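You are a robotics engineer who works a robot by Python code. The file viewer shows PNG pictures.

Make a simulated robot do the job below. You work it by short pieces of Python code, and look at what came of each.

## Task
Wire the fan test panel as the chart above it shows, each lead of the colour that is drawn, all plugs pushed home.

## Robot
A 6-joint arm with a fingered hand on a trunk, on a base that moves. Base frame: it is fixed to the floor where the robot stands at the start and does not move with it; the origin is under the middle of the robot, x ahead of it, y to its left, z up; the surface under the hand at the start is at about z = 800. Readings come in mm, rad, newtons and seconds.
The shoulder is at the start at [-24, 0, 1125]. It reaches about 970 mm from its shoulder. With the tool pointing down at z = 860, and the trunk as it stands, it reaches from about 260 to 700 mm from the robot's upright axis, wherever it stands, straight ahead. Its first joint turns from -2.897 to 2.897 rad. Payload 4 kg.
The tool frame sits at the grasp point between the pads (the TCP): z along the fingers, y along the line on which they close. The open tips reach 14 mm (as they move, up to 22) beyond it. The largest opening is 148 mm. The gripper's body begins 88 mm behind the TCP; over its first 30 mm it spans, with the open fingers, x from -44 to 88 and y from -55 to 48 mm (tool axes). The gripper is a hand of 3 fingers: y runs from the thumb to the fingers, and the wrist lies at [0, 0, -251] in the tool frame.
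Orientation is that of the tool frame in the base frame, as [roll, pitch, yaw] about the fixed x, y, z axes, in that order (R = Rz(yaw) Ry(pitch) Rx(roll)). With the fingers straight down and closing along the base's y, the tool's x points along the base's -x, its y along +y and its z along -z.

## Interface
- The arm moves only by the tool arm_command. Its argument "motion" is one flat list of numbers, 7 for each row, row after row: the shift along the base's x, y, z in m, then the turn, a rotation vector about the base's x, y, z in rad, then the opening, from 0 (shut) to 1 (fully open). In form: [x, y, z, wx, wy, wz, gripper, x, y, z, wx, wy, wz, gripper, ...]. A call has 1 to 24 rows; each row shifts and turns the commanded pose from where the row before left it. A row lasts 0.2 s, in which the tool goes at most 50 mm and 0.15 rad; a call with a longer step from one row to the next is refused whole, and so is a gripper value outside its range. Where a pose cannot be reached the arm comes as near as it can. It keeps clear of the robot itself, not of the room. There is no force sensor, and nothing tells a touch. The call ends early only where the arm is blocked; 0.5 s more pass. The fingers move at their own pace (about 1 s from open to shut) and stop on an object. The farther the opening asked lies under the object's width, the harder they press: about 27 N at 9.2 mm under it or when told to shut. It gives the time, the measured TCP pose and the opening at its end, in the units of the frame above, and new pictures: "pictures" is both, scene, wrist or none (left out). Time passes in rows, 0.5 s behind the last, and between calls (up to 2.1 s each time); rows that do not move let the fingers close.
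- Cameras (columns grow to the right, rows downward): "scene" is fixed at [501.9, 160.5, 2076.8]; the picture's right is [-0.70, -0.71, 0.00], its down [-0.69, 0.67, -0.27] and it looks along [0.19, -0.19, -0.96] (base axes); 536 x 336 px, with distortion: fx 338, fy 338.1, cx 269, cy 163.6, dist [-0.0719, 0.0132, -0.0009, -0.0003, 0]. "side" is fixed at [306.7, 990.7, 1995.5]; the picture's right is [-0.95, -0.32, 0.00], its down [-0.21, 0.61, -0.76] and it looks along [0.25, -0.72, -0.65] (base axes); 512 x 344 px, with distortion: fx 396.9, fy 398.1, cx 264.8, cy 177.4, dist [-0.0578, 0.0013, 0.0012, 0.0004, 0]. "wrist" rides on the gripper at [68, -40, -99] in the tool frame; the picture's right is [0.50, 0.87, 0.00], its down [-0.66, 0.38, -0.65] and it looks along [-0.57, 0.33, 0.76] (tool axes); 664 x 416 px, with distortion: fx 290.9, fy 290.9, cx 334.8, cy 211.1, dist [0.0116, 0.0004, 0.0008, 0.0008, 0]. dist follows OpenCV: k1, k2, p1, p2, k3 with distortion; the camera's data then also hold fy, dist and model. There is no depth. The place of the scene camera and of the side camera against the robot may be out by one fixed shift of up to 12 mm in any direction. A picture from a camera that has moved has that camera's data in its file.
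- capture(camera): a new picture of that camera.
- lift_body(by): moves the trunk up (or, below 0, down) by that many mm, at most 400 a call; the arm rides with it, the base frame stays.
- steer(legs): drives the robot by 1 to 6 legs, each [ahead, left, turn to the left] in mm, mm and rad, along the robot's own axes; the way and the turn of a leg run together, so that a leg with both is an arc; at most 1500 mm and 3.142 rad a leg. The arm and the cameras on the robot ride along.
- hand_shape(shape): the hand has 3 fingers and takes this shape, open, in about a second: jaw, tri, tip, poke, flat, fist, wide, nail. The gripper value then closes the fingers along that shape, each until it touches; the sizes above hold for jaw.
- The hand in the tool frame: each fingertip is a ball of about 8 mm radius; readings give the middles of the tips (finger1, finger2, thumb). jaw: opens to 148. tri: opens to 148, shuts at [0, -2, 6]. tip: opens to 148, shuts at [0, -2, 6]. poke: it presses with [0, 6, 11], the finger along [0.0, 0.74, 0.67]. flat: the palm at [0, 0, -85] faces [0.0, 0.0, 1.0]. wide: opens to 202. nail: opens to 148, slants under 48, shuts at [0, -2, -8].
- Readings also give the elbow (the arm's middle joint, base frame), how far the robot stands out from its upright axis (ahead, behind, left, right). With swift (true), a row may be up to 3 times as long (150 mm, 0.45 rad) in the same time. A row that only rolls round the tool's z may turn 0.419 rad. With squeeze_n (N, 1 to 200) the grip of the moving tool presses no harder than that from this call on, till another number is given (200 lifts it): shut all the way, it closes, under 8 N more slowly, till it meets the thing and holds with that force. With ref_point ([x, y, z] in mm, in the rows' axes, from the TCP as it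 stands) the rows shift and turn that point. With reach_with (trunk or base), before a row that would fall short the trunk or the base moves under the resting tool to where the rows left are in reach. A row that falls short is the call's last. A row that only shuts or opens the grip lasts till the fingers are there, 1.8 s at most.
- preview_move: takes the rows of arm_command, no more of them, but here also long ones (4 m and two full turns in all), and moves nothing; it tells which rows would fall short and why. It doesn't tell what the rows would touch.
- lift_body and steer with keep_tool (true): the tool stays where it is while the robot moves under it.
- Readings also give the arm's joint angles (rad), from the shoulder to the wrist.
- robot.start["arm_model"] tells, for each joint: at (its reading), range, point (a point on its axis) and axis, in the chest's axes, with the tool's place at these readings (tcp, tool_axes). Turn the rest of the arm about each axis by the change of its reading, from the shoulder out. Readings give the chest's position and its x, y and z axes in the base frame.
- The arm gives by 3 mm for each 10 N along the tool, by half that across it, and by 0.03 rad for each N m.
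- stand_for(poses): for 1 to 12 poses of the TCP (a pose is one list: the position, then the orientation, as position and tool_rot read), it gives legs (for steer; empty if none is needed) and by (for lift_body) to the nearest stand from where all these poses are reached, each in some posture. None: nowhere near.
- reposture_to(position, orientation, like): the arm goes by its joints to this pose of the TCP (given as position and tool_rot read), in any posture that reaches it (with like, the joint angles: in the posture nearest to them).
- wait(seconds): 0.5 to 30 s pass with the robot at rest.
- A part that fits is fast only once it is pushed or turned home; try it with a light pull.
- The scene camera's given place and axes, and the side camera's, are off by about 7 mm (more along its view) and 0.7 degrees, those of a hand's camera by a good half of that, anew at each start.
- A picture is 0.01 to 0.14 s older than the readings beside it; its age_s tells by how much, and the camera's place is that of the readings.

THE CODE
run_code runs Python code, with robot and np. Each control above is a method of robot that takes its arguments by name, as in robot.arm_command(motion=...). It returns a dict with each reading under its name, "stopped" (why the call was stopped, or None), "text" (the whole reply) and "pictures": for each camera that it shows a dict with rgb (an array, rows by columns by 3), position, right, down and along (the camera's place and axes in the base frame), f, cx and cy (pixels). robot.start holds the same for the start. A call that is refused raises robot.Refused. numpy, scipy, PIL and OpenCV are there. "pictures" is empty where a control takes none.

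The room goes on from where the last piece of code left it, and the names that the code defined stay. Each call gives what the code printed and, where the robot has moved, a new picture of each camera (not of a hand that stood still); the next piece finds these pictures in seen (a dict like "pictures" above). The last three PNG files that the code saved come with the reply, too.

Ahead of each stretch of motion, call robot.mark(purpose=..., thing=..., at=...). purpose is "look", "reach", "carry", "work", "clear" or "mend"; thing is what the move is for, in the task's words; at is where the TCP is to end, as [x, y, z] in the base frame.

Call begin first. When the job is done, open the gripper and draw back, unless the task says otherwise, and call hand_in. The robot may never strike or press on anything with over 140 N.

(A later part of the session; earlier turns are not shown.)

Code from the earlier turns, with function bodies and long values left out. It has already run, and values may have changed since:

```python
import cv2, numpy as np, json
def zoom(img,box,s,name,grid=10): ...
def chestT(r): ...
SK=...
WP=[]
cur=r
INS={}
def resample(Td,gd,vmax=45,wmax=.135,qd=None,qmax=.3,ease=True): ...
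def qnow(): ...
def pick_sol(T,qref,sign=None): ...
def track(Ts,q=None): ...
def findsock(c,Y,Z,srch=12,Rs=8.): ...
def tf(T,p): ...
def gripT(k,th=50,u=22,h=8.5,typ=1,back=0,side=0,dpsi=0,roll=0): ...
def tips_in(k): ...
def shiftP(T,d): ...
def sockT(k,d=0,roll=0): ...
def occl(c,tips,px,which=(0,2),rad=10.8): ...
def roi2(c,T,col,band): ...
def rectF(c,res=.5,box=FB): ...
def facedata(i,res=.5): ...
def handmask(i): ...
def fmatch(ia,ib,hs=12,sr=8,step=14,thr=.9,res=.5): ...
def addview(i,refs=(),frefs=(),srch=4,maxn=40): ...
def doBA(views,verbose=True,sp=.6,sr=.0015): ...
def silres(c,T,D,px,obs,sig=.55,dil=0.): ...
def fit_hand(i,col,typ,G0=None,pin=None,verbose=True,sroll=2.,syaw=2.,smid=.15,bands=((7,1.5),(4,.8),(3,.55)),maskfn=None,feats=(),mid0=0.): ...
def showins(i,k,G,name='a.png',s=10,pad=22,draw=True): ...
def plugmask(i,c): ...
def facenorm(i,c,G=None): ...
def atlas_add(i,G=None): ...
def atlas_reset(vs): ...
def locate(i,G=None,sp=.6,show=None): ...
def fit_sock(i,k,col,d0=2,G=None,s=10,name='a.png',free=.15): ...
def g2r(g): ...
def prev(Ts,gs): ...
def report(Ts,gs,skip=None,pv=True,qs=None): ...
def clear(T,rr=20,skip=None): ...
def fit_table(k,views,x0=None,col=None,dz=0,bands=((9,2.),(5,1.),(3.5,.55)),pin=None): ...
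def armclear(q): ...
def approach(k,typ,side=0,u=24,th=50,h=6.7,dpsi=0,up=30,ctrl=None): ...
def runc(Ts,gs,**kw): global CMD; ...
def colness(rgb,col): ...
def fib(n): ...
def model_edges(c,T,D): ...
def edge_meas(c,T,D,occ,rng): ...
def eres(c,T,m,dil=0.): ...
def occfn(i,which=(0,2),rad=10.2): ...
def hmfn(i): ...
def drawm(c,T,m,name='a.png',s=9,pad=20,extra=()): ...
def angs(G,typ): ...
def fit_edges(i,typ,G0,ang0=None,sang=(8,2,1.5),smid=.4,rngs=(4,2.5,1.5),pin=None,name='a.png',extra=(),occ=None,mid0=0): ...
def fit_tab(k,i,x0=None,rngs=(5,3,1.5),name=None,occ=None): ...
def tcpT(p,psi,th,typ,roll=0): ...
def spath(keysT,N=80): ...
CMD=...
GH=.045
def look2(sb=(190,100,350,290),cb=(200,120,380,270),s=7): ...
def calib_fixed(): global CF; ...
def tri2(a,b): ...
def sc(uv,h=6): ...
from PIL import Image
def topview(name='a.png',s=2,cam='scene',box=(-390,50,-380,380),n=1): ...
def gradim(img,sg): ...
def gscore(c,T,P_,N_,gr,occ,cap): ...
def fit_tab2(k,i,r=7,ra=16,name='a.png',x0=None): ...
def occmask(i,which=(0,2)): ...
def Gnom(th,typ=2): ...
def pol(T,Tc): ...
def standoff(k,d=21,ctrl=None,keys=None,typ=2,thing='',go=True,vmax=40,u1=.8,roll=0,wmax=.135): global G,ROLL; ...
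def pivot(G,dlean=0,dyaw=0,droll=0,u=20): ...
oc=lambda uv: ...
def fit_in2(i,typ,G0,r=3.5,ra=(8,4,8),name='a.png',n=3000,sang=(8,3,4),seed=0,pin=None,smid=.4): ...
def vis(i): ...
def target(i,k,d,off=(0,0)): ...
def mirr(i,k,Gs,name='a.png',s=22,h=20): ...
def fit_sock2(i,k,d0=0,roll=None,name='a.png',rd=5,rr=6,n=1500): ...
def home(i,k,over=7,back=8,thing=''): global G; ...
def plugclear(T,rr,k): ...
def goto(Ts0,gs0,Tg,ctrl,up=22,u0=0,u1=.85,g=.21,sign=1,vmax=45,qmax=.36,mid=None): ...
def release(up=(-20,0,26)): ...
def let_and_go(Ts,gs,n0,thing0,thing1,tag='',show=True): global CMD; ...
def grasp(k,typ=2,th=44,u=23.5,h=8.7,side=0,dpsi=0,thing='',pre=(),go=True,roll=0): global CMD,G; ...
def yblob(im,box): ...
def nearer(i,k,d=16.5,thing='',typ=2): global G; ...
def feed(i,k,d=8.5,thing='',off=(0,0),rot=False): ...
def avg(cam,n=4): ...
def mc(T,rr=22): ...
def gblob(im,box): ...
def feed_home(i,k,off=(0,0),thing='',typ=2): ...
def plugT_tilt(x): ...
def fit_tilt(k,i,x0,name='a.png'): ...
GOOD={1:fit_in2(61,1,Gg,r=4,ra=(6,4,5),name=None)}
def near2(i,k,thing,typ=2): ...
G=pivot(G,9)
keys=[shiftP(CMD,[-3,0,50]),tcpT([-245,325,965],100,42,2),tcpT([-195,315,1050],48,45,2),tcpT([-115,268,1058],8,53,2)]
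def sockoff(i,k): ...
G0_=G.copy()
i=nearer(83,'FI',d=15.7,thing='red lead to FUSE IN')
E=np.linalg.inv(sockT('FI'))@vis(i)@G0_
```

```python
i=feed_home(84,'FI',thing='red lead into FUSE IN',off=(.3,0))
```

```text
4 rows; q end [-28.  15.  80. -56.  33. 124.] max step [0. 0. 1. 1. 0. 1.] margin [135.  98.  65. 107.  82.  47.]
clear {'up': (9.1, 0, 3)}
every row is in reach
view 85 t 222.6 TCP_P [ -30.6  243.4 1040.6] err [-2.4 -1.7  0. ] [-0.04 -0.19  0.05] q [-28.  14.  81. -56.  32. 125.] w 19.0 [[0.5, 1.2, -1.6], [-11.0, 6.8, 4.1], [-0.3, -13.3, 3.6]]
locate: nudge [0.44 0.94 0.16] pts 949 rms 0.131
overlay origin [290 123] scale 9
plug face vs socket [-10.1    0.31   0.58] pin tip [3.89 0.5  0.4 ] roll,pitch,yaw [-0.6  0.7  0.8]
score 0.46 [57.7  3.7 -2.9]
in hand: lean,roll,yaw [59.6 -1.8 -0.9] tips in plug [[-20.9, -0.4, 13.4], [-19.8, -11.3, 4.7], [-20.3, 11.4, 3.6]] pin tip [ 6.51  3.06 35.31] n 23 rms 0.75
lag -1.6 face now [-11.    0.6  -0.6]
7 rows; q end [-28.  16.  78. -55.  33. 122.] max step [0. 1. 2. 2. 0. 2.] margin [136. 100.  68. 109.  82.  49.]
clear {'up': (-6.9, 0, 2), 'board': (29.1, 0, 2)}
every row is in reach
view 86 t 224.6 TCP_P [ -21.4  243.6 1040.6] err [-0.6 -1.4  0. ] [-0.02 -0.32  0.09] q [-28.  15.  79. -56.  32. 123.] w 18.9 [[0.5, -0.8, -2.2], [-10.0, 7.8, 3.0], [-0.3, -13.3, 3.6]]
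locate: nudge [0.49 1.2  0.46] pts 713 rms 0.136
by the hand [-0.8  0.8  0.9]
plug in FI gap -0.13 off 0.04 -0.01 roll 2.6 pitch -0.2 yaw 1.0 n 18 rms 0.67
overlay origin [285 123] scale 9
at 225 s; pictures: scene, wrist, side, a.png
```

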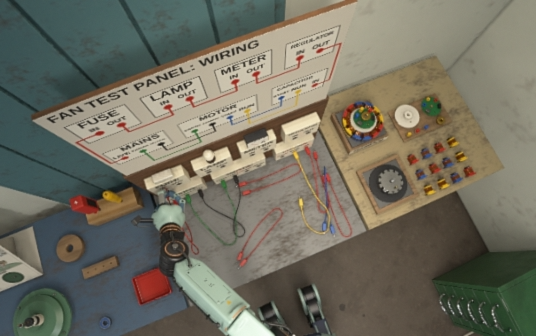

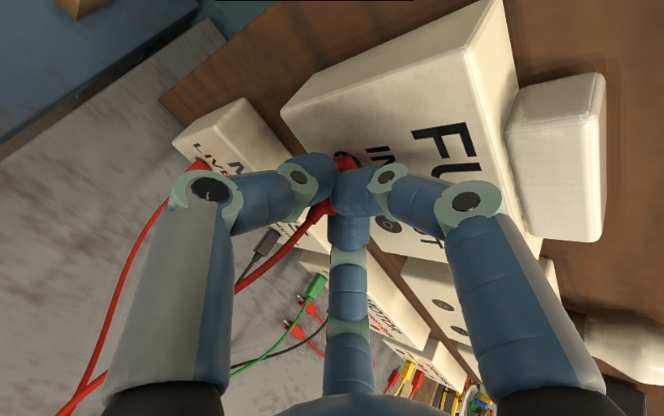

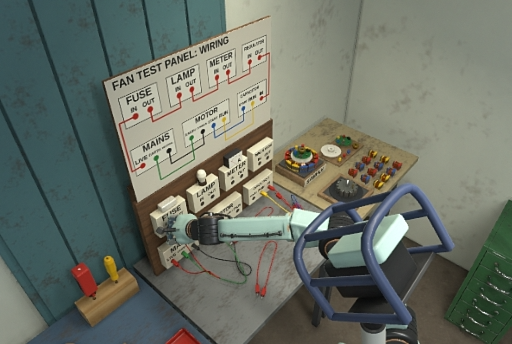

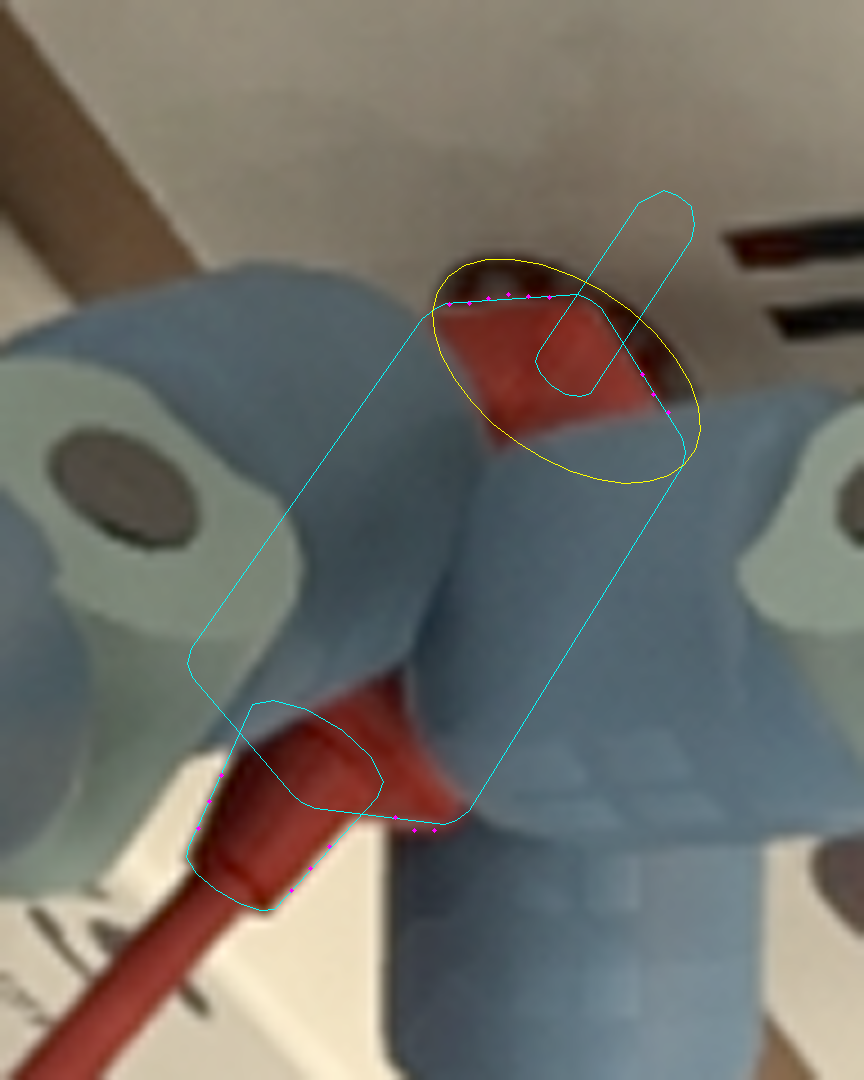

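```python
INS['FI']='R'
fit_tab2('R3b',72,r=4,ra=8,name=None); fit_tab2('R3a',72,r=4,ra=8,name=None)
Tc=chestT(cur)
for dp in (-4,-8,-12):
    for sd in (2,4):
        T=gripT('R3b',th=43,u=24,h=7,typ=2,dpsi=dp,side=sd); print(dp,sd,plugclear(T,23,'R3a'),plugclear(T,23,'R3b'),{k:v for k,v in clear(T,23).items() if v[0]<30},pol(T,Tc),armclear(pick_sol(T,qnow(),1))[0])
Ts0,gs0=release()
Tg=gripT('R3b',th=43,u=24,h=24,typ=2,dpsi=-8,side=3,back=14)
Ts,gs=goto(Ts0,gs0,Tg,[[-110,200,1120],[-110,-40,1020]],up=25,u1=.9)
report(Ts,gs); print([armclear(q)[0] for q in track(Ts)[::3]])
```

```text
score 0.45 [-61.   21.3  83.7]
R3b [-61.6  21.2  85.1] n 28 rms 0.27
score 0.56 [-25.3  23.   86.3]
R3a [-24.8  23.1  84.3] n 48 rms 0.32
-4 2 (2.6, 11) (3.5, 10) {'table': (0.6, 10), 'low': (20.3, 14), 'mC': (14.6, 3)} 79/48/-53 {1: 17.5, -1: 43.6}
-4 4 (4.4, 11) (1.5, 10) {'table': (0.6, 10), 'low': (22.1, 14), 'mC': (16.6, 3)} 78/48/-53 {1: 19.3, -1: 45.6}
-8 2 (4.0, 11) (3.2, 10) {'table': (0.6, 10), 'low': (23.4, 14), 'mC': (13.4, 3)} 75/49/-52 {1: 27.7, -1: 55.1}
-8 4 (5.8, 11) (1.2, 10) {'table': (0.6, 10), 'low': (25.3, 14), 'mC': (15.3, 3)} 75/49/-52 {1: 29.5, -1: 57.1}
-12 2 (5.6, 11) (3.1, 10) {'table': (0.6, 10), 'low': (26.8, 14), 'mC': (12.2, 3)} 71/51/-51 {1: 37.9, -1: 66.3}
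-12 4 (7.3, 11) (1.1, 10) {'table': (0.6, 10), 'low': (28.7, 14), 'mC': (14.1, 3)} 71/51/-51 {1: 39.7, -1: 68.3}
20 rows; q end [ 19.  40.  62.  48.  77. -51.] max step [ 5.  6.  3.  9.  4. 15.] margin [134.  78.  58. 109.  36.  49.]
clear {'table': (18.7, 10, 19), 'low': (23.9, 14, 17), 'up': (1.4, 0, 0), 'board': (37.4, 0, 0), 'mC': (18.7, 2, 18), 'FI': (-3.8, 10, 0)}
every row is in reach
[{1: 184.2, -1: 168.1}, {1: 229.0, -1: 216.6}, {1: 232.0, -1: 221.0}, {1: 196.7, -1: 186.9}, {1: 136.6, -1: 134.4}, {1: 61.0, -1: 83.9}, {1: 30.9, -1: 57.3}]
at 225 s; pictures: scene, wrist, side
```

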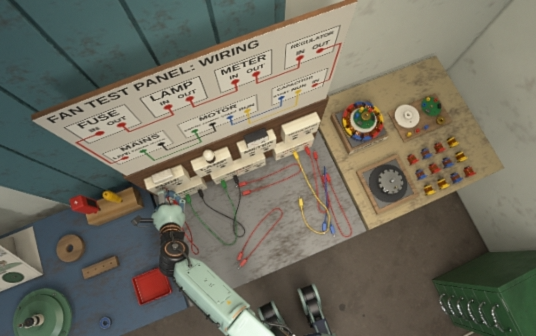

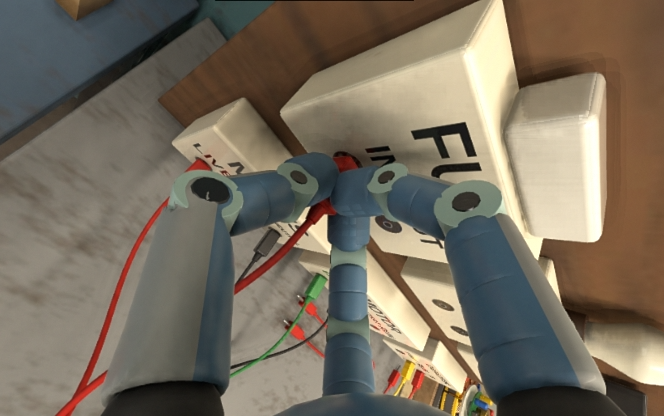

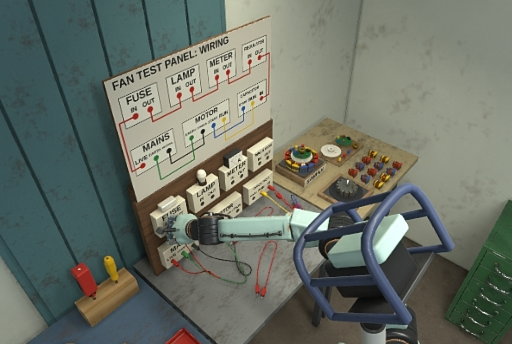

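```python
r=let_and_go(Ts,gs,3,'red plug in FUSE IN','red lead, plug for FUSE OUT','over R3b')
if r:
    j,i=r; locate(j); fit_sock2(j,'FI',name='b.png',rd=1); locate(i); fit_tab2('R3b',i,r=4,ra=8); print(tips_in('R3b'))
```

```text
after letting go {'table': (17.6, 10, 17), 'low': (23.4, 14, 15), 'up': (22.2, 0, 0), 'mC': (17.8, 2, 17), 'FI': (18.0, 10, 0)}
20 rows; q end [ 19.  40.  62.  48.  77. -51.] max step [ 5.  6.  3.  9.  4. 15.] margin [134.  78.  58. 109.  36.  49.]
clear {'table': (18.7, 10, 19), 'low': (23.9, 14, 17), 'up': (1.4, 0, 0), 'board': (37.4, 0, 0), 'mC': (18.7, 2, 18), 'FI': (-3.8, 10, 0)}
every row is in reach
view 87 t 225.9 TCP_P [ -48.8  243.  1066.2] err [-2.  -2.5 -1.4] [-0.09 -0.29  0.07] q [-30.  11.  82. -55.  35. 123.] w 30.4 [[18.0, 9.2, 4.7], [-18.6, 11.9, 6.6], [0.0, -23.8, 6.5]]
view 88 t 229.8 TCP_P [-67.7 -13.  834.7] err [-0.8 -0.6 -2.1] [ 0.43 -0.07  0.08] q [ 19.  40.  62.  49.  77. -52.] w 31.4 [[19.2, 12.4, 6.4], [-20.4, 12.7, 6.3], [0.0, -23.8, 6.5]]
locate: nudge [0.82 1.19 0.89] pts 870 rms 0.133
plug in FI gap 0.38 off 0.28 -0.12 roll -0.2 pitch -0.9 yaw 1.4 n 38 rms 0.66
overlay origin [280  98] scale 9
locate: nudge [-0.55 -0.3   0.57] pts 1502 rms 0.150
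score 0.60 [-61.4  22.8  85.1]
R3b [-61.1  21.7  85.1] n 52 rms 0.40
overlay origin [275  82] scale 7
[[-14.8   0.   46. ]
 [-42.3 -16.4  22.7]
 [-36.8  25.1  22.1]]
at 230 s; pictures: scene, wrist, side, b.png, a.png
```

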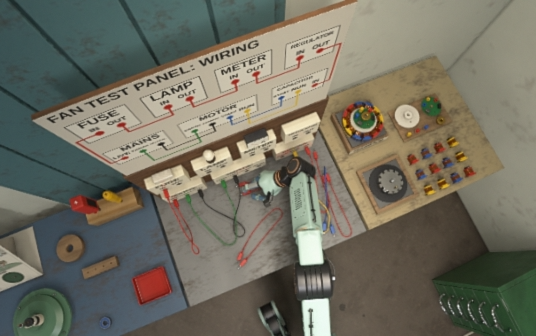

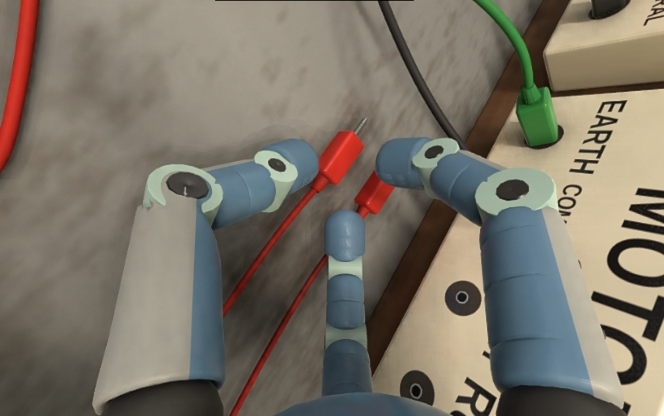

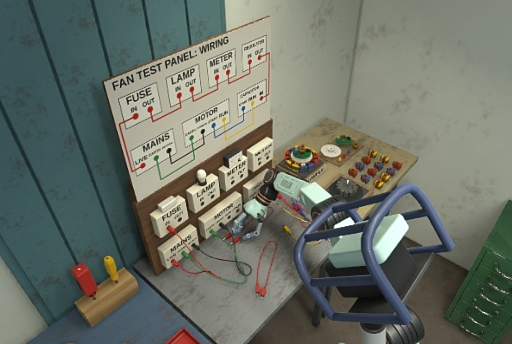

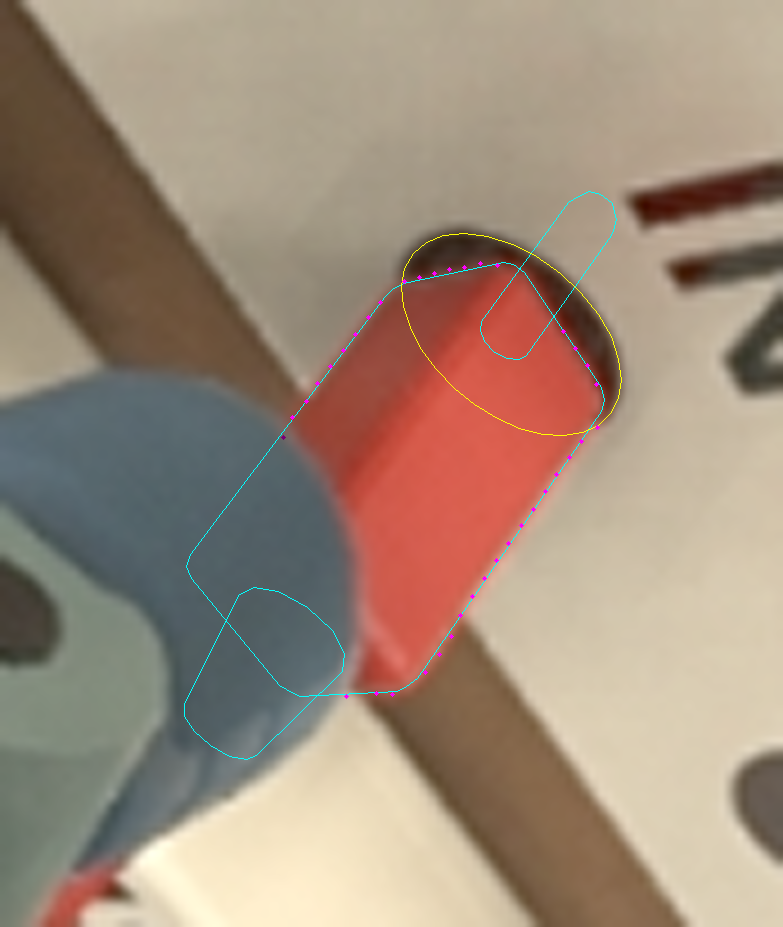

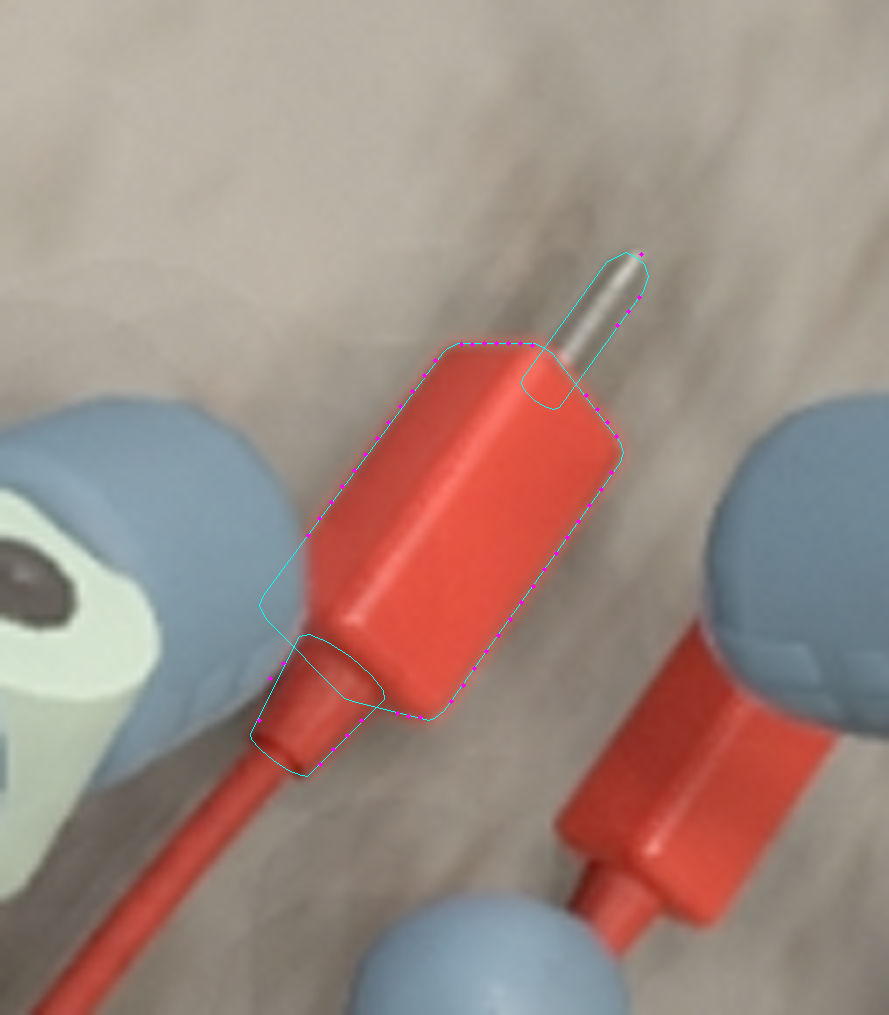

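```python
import inspect
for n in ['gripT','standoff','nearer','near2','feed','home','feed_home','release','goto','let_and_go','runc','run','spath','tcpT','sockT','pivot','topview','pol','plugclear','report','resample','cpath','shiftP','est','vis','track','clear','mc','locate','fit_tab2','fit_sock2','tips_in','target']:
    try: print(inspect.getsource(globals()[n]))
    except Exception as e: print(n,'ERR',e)
topview('a.png',s=2,n=3)
```

```text
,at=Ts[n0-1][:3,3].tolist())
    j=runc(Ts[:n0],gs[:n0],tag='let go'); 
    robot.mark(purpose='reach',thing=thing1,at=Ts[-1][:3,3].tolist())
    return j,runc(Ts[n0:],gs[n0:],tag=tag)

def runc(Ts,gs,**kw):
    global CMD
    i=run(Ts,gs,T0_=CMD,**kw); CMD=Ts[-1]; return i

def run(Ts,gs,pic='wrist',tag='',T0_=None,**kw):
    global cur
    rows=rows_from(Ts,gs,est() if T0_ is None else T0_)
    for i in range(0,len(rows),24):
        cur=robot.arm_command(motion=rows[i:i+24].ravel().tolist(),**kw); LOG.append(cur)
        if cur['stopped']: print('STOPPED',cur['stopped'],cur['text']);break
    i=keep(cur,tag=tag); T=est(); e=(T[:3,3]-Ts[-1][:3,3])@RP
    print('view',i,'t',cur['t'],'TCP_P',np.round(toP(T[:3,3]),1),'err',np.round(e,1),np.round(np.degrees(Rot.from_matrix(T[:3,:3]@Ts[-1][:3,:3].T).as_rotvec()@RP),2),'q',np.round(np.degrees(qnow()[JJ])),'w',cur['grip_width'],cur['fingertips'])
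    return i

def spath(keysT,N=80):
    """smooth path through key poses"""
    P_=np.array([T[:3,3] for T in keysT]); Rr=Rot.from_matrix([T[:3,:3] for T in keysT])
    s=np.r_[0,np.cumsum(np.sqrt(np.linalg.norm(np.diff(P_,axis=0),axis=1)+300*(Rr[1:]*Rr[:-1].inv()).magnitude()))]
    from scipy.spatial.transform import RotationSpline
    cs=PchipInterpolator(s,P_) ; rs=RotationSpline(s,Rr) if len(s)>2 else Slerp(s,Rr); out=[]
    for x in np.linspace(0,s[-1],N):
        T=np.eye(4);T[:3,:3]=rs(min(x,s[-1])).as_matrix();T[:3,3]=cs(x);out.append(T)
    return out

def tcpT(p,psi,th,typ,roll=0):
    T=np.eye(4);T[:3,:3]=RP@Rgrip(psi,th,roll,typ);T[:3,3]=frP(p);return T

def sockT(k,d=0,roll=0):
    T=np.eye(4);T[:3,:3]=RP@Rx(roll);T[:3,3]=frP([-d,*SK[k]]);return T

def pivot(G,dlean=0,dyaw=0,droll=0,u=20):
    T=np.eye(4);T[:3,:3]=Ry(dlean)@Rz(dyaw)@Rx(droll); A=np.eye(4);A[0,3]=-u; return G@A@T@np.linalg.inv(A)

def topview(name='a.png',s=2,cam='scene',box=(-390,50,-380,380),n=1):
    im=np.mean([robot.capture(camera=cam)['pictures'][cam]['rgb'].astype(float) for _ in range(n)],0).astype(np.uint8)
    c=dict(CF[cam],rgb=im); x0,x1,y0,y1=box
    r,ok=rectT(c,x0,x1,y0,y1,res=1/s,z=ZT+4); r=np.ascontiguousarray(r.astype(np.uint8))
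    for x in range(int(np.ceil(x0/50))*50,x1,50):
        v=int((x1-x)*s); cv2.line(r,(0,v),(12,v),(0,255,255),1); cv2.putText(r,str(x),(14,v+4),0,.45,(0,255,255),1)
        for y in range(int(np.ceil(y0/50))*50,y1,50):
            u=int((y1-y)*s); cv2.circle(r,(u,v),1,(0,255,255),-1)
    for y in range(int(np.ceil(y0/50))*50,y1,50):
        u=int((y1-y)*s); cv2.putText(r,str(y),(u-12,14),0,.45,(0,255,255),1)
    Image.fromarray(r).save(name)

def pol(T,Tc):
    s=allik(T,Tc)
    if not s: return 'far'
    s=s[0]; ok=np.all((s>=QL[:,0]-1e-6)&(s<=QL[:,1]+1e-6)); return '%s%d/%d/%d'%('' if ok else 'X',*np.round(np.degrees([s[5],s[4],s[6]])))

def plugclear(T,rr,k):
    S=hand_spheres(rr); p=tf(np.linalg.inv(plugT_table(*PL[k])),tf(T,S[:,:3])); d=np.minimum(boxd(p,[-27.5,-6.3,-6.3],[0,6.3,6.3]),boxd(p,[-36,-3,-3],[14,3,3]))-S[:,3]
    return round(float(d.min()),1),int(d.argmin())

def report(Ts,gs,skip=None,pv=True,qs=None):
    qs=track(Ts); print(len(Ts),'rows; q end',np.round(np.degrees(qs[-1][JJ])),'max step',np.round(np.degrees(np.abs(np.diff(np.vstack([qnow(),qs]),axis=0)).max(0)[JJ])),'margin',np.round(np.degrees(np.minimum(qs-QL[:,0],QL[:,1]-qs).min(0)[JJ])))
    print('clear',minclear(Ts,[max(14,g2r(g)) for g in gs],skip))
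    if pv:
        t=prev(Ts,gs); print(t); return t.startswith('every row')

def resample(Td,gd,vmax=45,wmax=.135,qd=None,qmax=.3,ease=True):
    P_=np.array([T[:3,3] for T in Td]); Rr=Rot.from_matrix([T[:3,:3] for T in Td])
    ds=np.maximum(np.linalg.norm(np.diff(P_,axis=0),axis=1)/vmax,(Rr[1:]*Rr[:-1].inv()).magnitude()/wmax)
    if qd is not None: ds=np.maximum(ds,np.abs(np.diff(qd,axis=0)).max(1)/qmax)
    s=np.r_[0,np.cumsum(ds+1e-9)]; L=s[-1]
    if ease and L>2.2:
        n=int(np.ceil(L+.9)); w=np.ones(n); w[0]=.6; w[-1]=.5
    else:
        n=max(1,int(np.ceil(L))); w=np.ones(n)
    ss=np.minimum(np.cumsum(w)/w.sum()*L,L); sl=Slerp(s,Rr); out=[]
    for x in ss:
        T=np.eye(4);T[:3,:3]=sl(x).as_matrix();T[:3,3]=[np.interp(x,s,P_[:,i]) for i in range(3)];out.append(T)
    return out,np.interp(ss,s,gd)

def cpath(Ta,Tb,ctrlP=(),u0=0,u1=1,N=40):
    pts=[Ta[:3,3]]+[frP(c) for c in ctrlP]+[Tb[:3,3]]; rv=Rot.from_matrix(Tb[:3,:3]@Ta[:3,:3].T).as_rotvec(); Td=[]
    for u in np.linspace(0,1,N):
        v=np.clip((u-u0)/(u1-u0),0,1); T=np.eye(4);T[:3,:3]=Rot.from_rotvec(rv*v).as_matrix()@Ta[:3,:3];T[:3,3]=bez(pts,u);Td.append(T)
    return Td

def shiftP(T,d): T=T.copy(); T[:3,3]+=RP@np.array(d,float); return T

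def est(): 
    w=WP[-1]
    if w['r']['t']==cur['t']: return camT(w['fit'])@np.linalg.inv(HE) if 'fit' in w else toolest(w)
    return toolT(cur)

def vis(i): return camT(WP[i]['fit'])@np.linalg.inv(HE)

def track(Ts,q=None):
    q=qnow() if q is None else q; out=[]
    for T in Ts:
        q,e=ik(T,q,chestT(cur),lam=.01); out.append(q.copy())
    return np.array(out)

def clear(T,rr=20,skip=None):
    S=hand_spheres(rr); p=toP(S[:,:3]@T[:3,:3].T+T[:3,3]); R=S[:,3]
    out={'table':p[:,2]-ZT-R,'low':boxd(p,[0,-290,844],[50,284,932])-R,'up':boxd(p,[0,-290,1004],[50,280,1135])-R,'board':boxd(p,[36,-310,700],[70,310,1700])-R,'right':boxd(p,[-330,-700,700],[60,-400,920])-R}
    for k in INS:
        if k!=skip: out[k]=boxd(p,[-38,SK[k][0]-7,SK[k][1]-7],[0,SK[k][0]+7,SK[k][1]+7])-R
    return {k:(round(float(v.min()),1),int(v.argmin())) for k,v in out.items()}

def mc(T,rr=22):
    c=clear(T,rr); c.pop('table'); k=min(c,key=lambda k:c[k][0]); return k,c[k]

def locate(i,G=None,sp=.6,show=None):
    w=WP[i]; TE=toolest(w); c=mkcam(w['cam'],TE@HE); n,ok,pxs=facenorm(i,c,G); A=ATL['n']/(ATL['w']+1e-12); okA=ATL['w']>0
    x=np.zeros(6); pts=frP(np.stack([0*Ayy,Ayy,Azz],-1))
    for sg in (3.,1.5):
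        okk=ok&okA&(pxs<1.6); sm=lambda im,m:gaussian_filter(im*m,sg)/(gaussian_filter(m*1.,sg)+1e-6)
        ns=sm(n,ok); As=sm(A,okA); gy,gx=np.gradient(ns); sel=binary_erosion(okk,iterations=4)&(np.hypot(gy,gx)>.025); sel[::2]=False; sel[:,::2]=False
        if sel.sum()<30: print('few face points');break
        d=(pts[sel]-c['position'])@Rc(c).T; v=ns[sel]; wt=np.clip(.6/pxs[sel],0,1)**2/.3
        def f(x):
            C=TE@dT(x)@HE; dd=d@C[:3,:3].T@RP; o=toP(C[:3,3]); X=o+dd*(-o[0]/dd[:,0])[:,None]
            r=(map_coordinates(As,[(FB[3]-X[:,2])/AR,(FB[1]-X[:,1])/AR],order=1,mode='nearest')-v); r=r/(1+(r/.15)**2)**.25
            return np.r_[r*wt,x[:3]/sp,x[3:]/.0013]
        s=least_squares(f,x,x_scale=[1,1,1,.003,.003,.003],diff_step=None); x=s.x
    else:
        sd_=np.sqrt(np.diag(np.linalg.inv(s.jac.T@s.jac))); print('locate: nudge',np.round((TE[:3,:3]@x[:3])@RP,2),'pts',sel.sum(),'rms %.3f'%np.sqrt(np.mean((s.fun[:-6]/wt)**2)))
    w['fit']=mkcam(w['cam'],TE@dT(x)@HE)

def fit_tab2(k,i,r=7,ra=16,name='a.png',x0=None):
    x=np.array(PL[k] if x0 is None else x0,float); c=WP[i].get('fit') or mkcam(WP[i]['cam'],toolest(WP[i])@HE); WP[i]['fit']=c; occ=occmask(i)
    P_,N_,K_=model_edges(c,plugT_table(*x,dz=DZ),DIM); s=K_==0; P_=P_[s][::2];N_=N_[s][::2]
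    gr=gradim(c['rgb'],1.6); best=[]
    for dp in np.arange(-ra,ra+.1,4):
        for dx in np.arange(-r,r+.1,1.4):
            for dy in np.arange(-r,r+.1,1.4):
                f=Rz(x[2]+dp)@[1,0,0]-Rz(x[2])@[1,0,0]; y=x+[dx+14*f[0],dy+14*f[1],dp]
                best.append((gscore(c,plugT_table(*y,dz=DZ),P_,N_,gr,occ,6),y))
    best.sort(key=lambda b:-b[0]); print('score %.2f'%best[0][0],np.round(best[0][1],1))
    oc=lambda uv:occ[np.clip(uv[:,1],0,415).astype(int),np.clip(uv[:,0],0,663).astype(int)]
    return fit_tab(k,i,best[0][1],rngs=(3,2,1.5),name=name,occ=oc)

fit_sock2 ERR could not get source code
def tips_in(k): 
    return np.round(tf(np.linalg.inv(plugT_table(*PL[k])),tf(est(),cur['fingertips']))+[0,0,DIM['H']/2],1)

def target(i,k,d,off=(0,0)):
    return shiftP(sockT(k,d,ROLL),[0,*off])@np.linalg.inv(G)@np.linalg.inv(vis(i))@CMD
at 230 s; pictures: a.png
```

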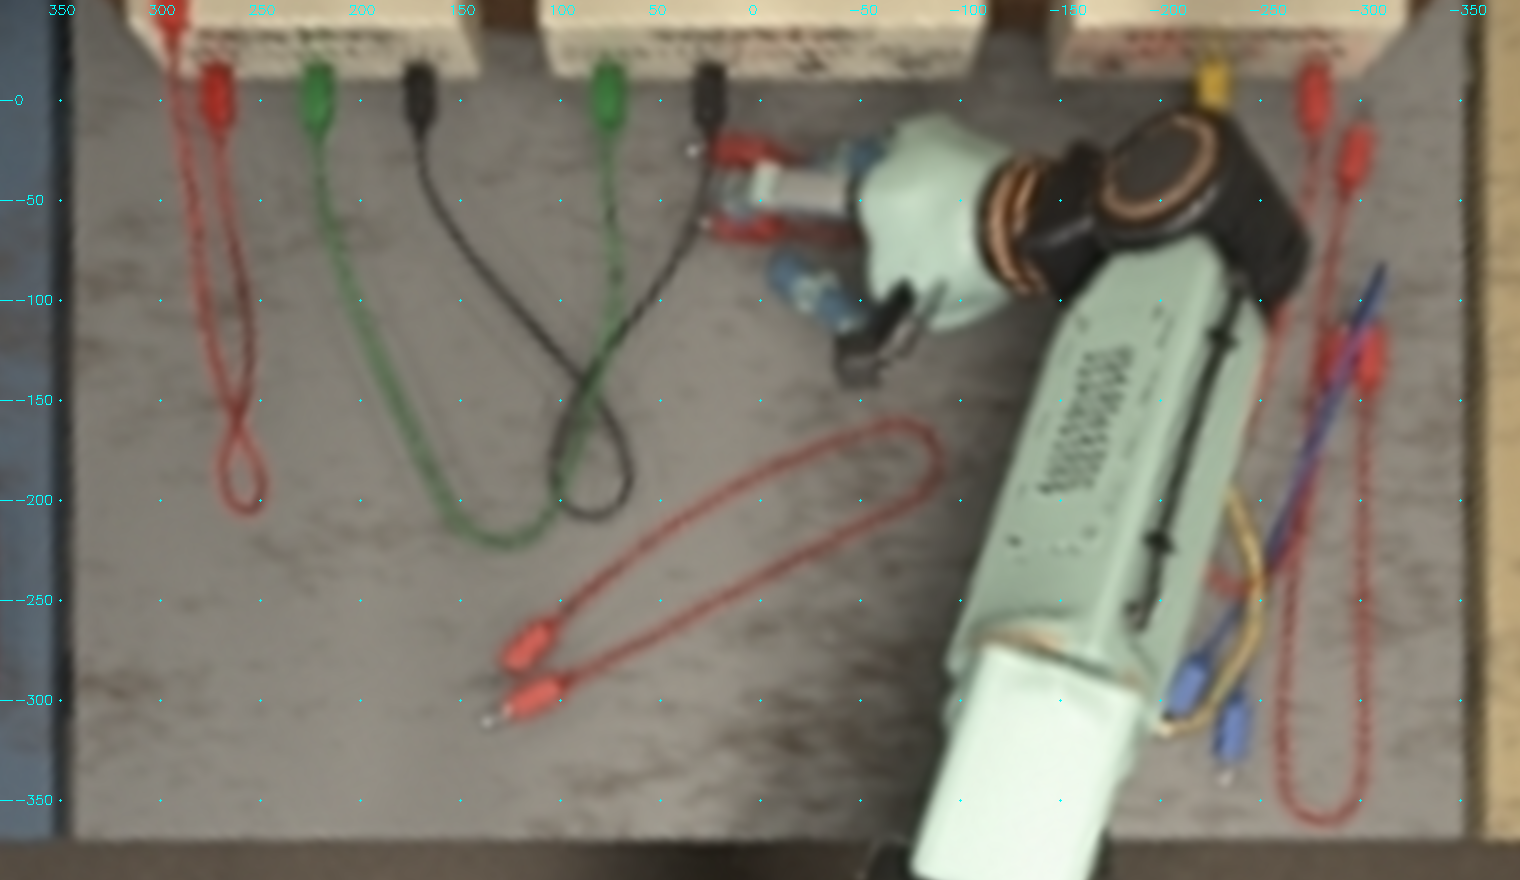

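```python
Image.fromarray(WP[-1]['cam']['rgb']).resize((1328,832),Image.LANCZOS).save('a.png')
```

```text
at 230 s; pictures: a.png
```

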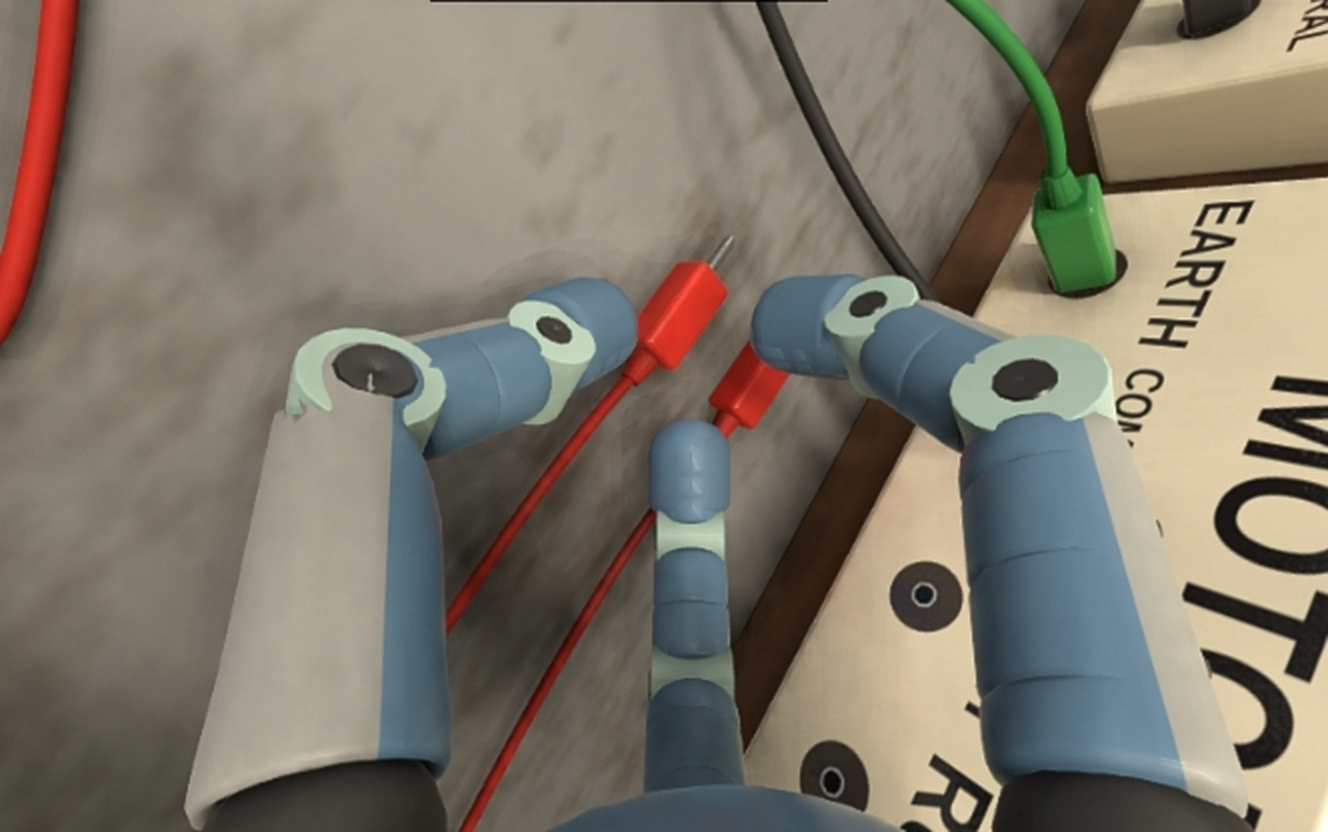

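```python
i=grasp('R3b',typ=2,th=43,u=24,h=8.7,side=3,dpsi=-8,thing='red lead, plug for FUSE OUT',pre=[gripT('R3b',th=43,u=24,h=19,typ=2,dpsi=-8,side=3)])
print(angs(G,2), np.round(G[:3,3],1), np.round(GOOD[2][:3,3],1), angs(GOOD[2],2))
```

```text
6 rows; q end [ 17.  40.  63.  49.  74. -52.] max step [2. 1. 1. 1. 2. 1.] margin [147.  78.  61. 115.  39. 120.]
clear {'table': (2.1, 10, 3), 'low': (21.0, 14, 0), 'mC': (12.6, 2, 0)}
every row is in reach
view 89 t 231.5 TCP_P [-65.2   2.4 819.4] err [-1.3 -0.5  1.3] [ 0.52 -0.17  0.2 ] q [ 17.  40.  63.  49.  75. -52.] w 17.2 [[3.9, 2.2, -0.6], [-9.9, 7.4, 3.6], [-0.2, -11.4, 3.9]]
[[-16.7   2.1  22.6]
 [-22.2  -8.7  13.1]
 [-19.8  12.3  12.2]]
score 0.49 [45.3  2.4 -9.4]
in hand: lean,roll,yaw [49.6  1.7 -6.2] tips in plug [[-19.4, 0.4, 14.7], [-23.5, -10.3, 4.5], [-21.6, 10.8, 4.2]] pin tip [14.23  4.97 34.34] n 27 rms 0.57
overlay origin [289 115] scale 9
[49.57945451  1.65429624 -6.2241788 ] [ 5.7  1.8 23.7] [ 0.3  0.6 22.9] [57.58503955 -1.31477221 -0.42632651]
at 231 s; pictures: scene, wrist, side, a.png
```

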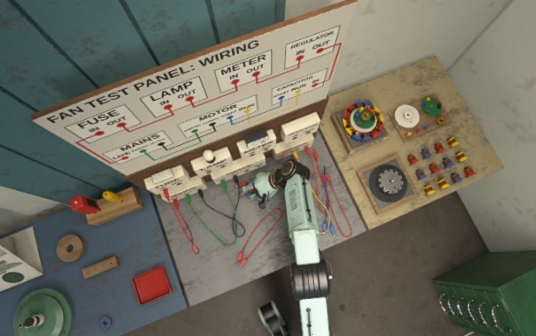

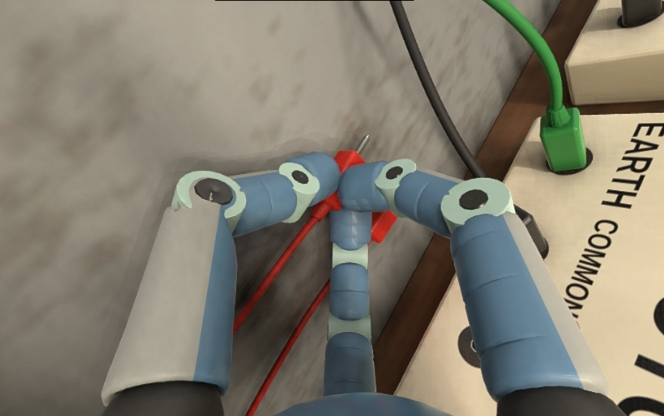

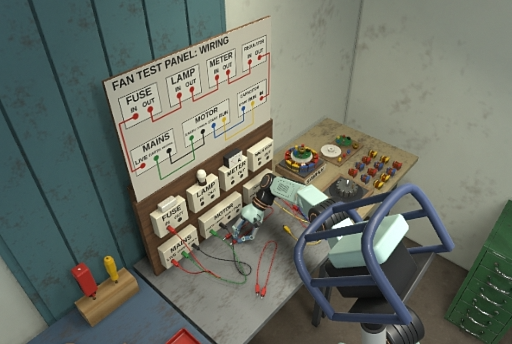

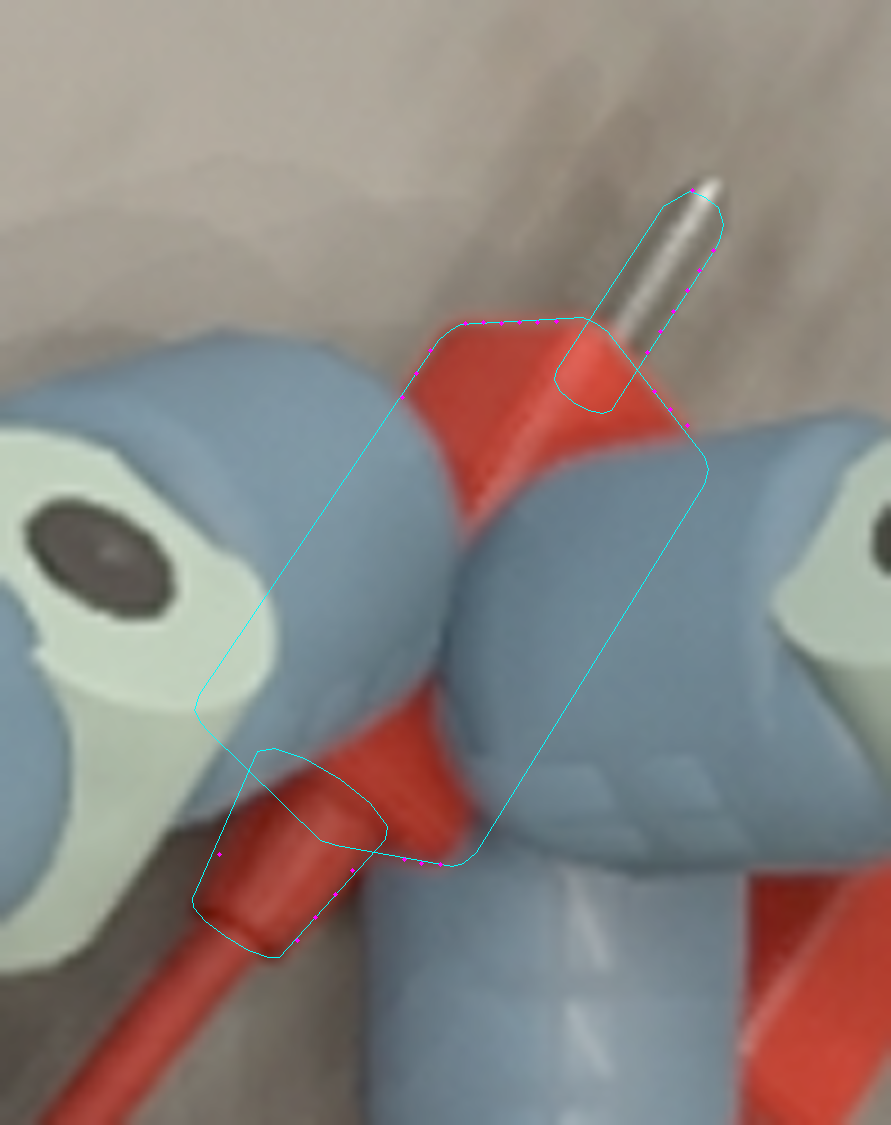

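```python
G=pivot(G,+7)
keys=[shiftP(CMD,[-2,-22,22]),tcpT([-115,-48,930],60,45,2),tcpT([-220,-48,1100],25,48,2),tcpT([-310,-30,1210],3,50,2)]
Td=spath([CMD]+keys); Ts,_=resample(Td,np.zeros(len(Td)),vmax=38,wmax=.14,qd=track(Td)); gs=[GH]*len(Ts)
print([pol(T,chestT(cur)) for T in Ts])
if report(Ts,gs):
    robot.mark(purpose='carry',thing='red lead, plug for FUSE OUT',at=Ts[-1][:3,3].tolist())
    i=runc(Ts,gs,tag='apex R3')
    topview('a.png',s=2,n=3)
```

```text
['77/48/-51', '77/49/-50', '75/51/-49', '71/54/-46', '68/56/-43', '65/57/-38', '62/58/-33', '60/57/-27', '58/55/-19', '56/52/-11', '55/48/-1', '55/43/9', '55/36/20', '54/31/27']
14 rows; q end [ 26. -35. 104.  31.  54.  27.] max step [ 2.  7.  8.  7.  3. 11.] margin [134.  49.  41. 106.  38. 121.]
clear {'table': (16.2, 10, 0), 'low': (21.6, 14, 0), 'mC': (18.7, 2, 0)}
every row is in reach
view 90 t 234.8 TCP_P [-310.8  -31.2 1209.3] err [-0.8 -1.2 -0.7] [-0.15 -0.44  0.03] q [ 27. -35. 105.  32.  54.  25.] w 15.5 [[4.5, 2.6, 1.6], [-9.9, 7.4, 3.6], [-0.2, -11.4, 3.9]]
at 236 s; pictures: scene, wrist, side, a.png
```

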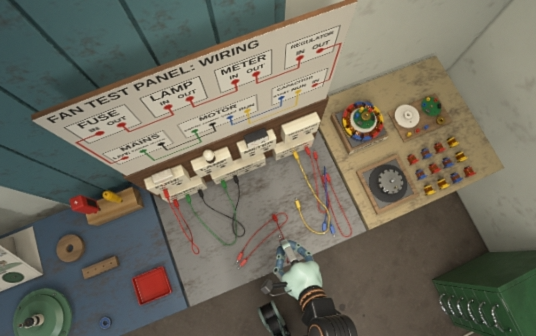

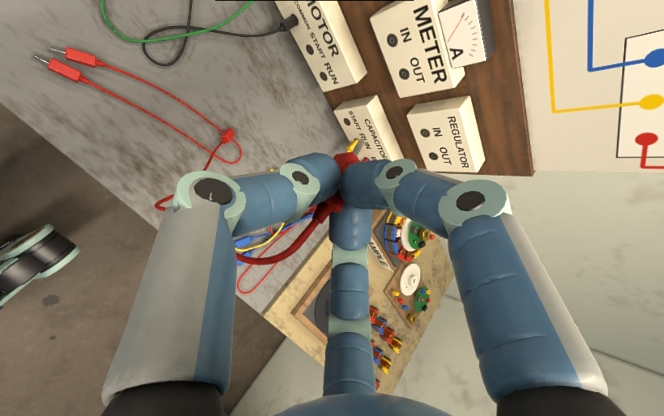

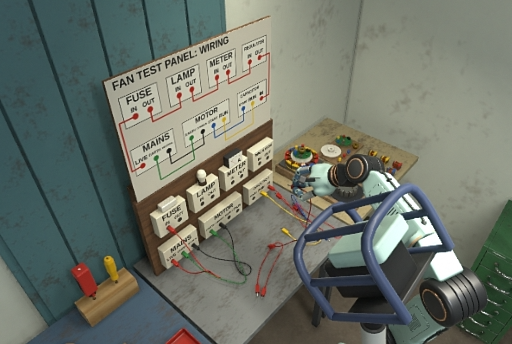

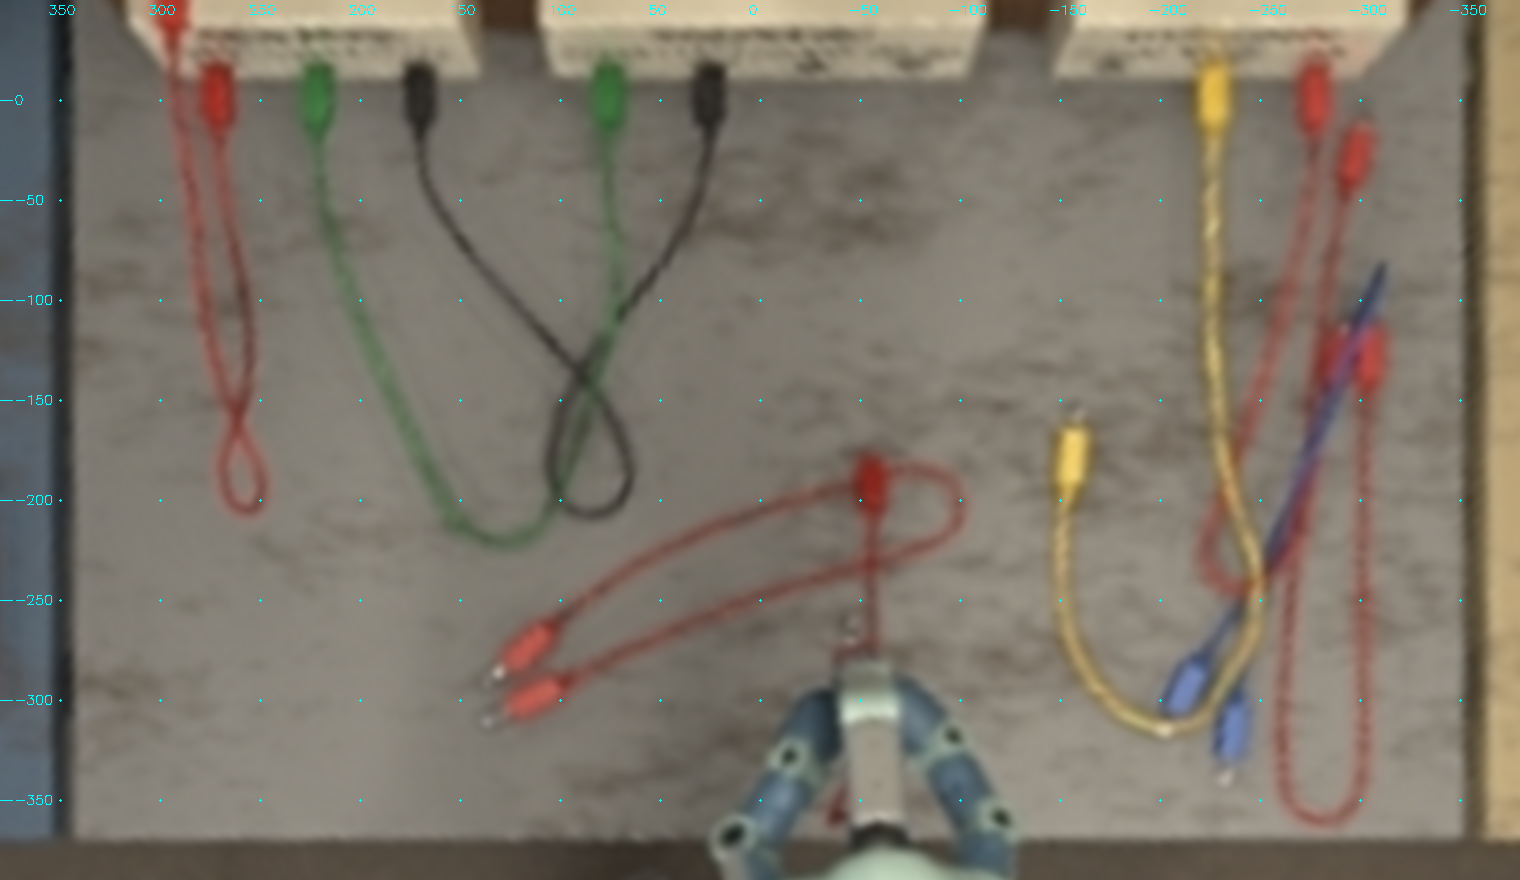

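```python
im=np.mean([robot.capture(camera='wrist')['pictures']['wrist']['rgb'].astype(float) for _ in range(4)],0).astype(np.uint8)
Image.fromarray(im[95:215,150:290]).resize((1120,960),Image.BICUBIC).save('a.png')
im=np.mean([robot.capture(camera='side')['pictures']['side']['rgb'].astype(float) for _ in range(6)],0).astype(np.uint8)
Image.fromarray(im[160:310,230:350]).resize((840,1050),Image.BICUBIC).save('b.png')
```

```text
at 237 s; pictures: a.png, b.png
```

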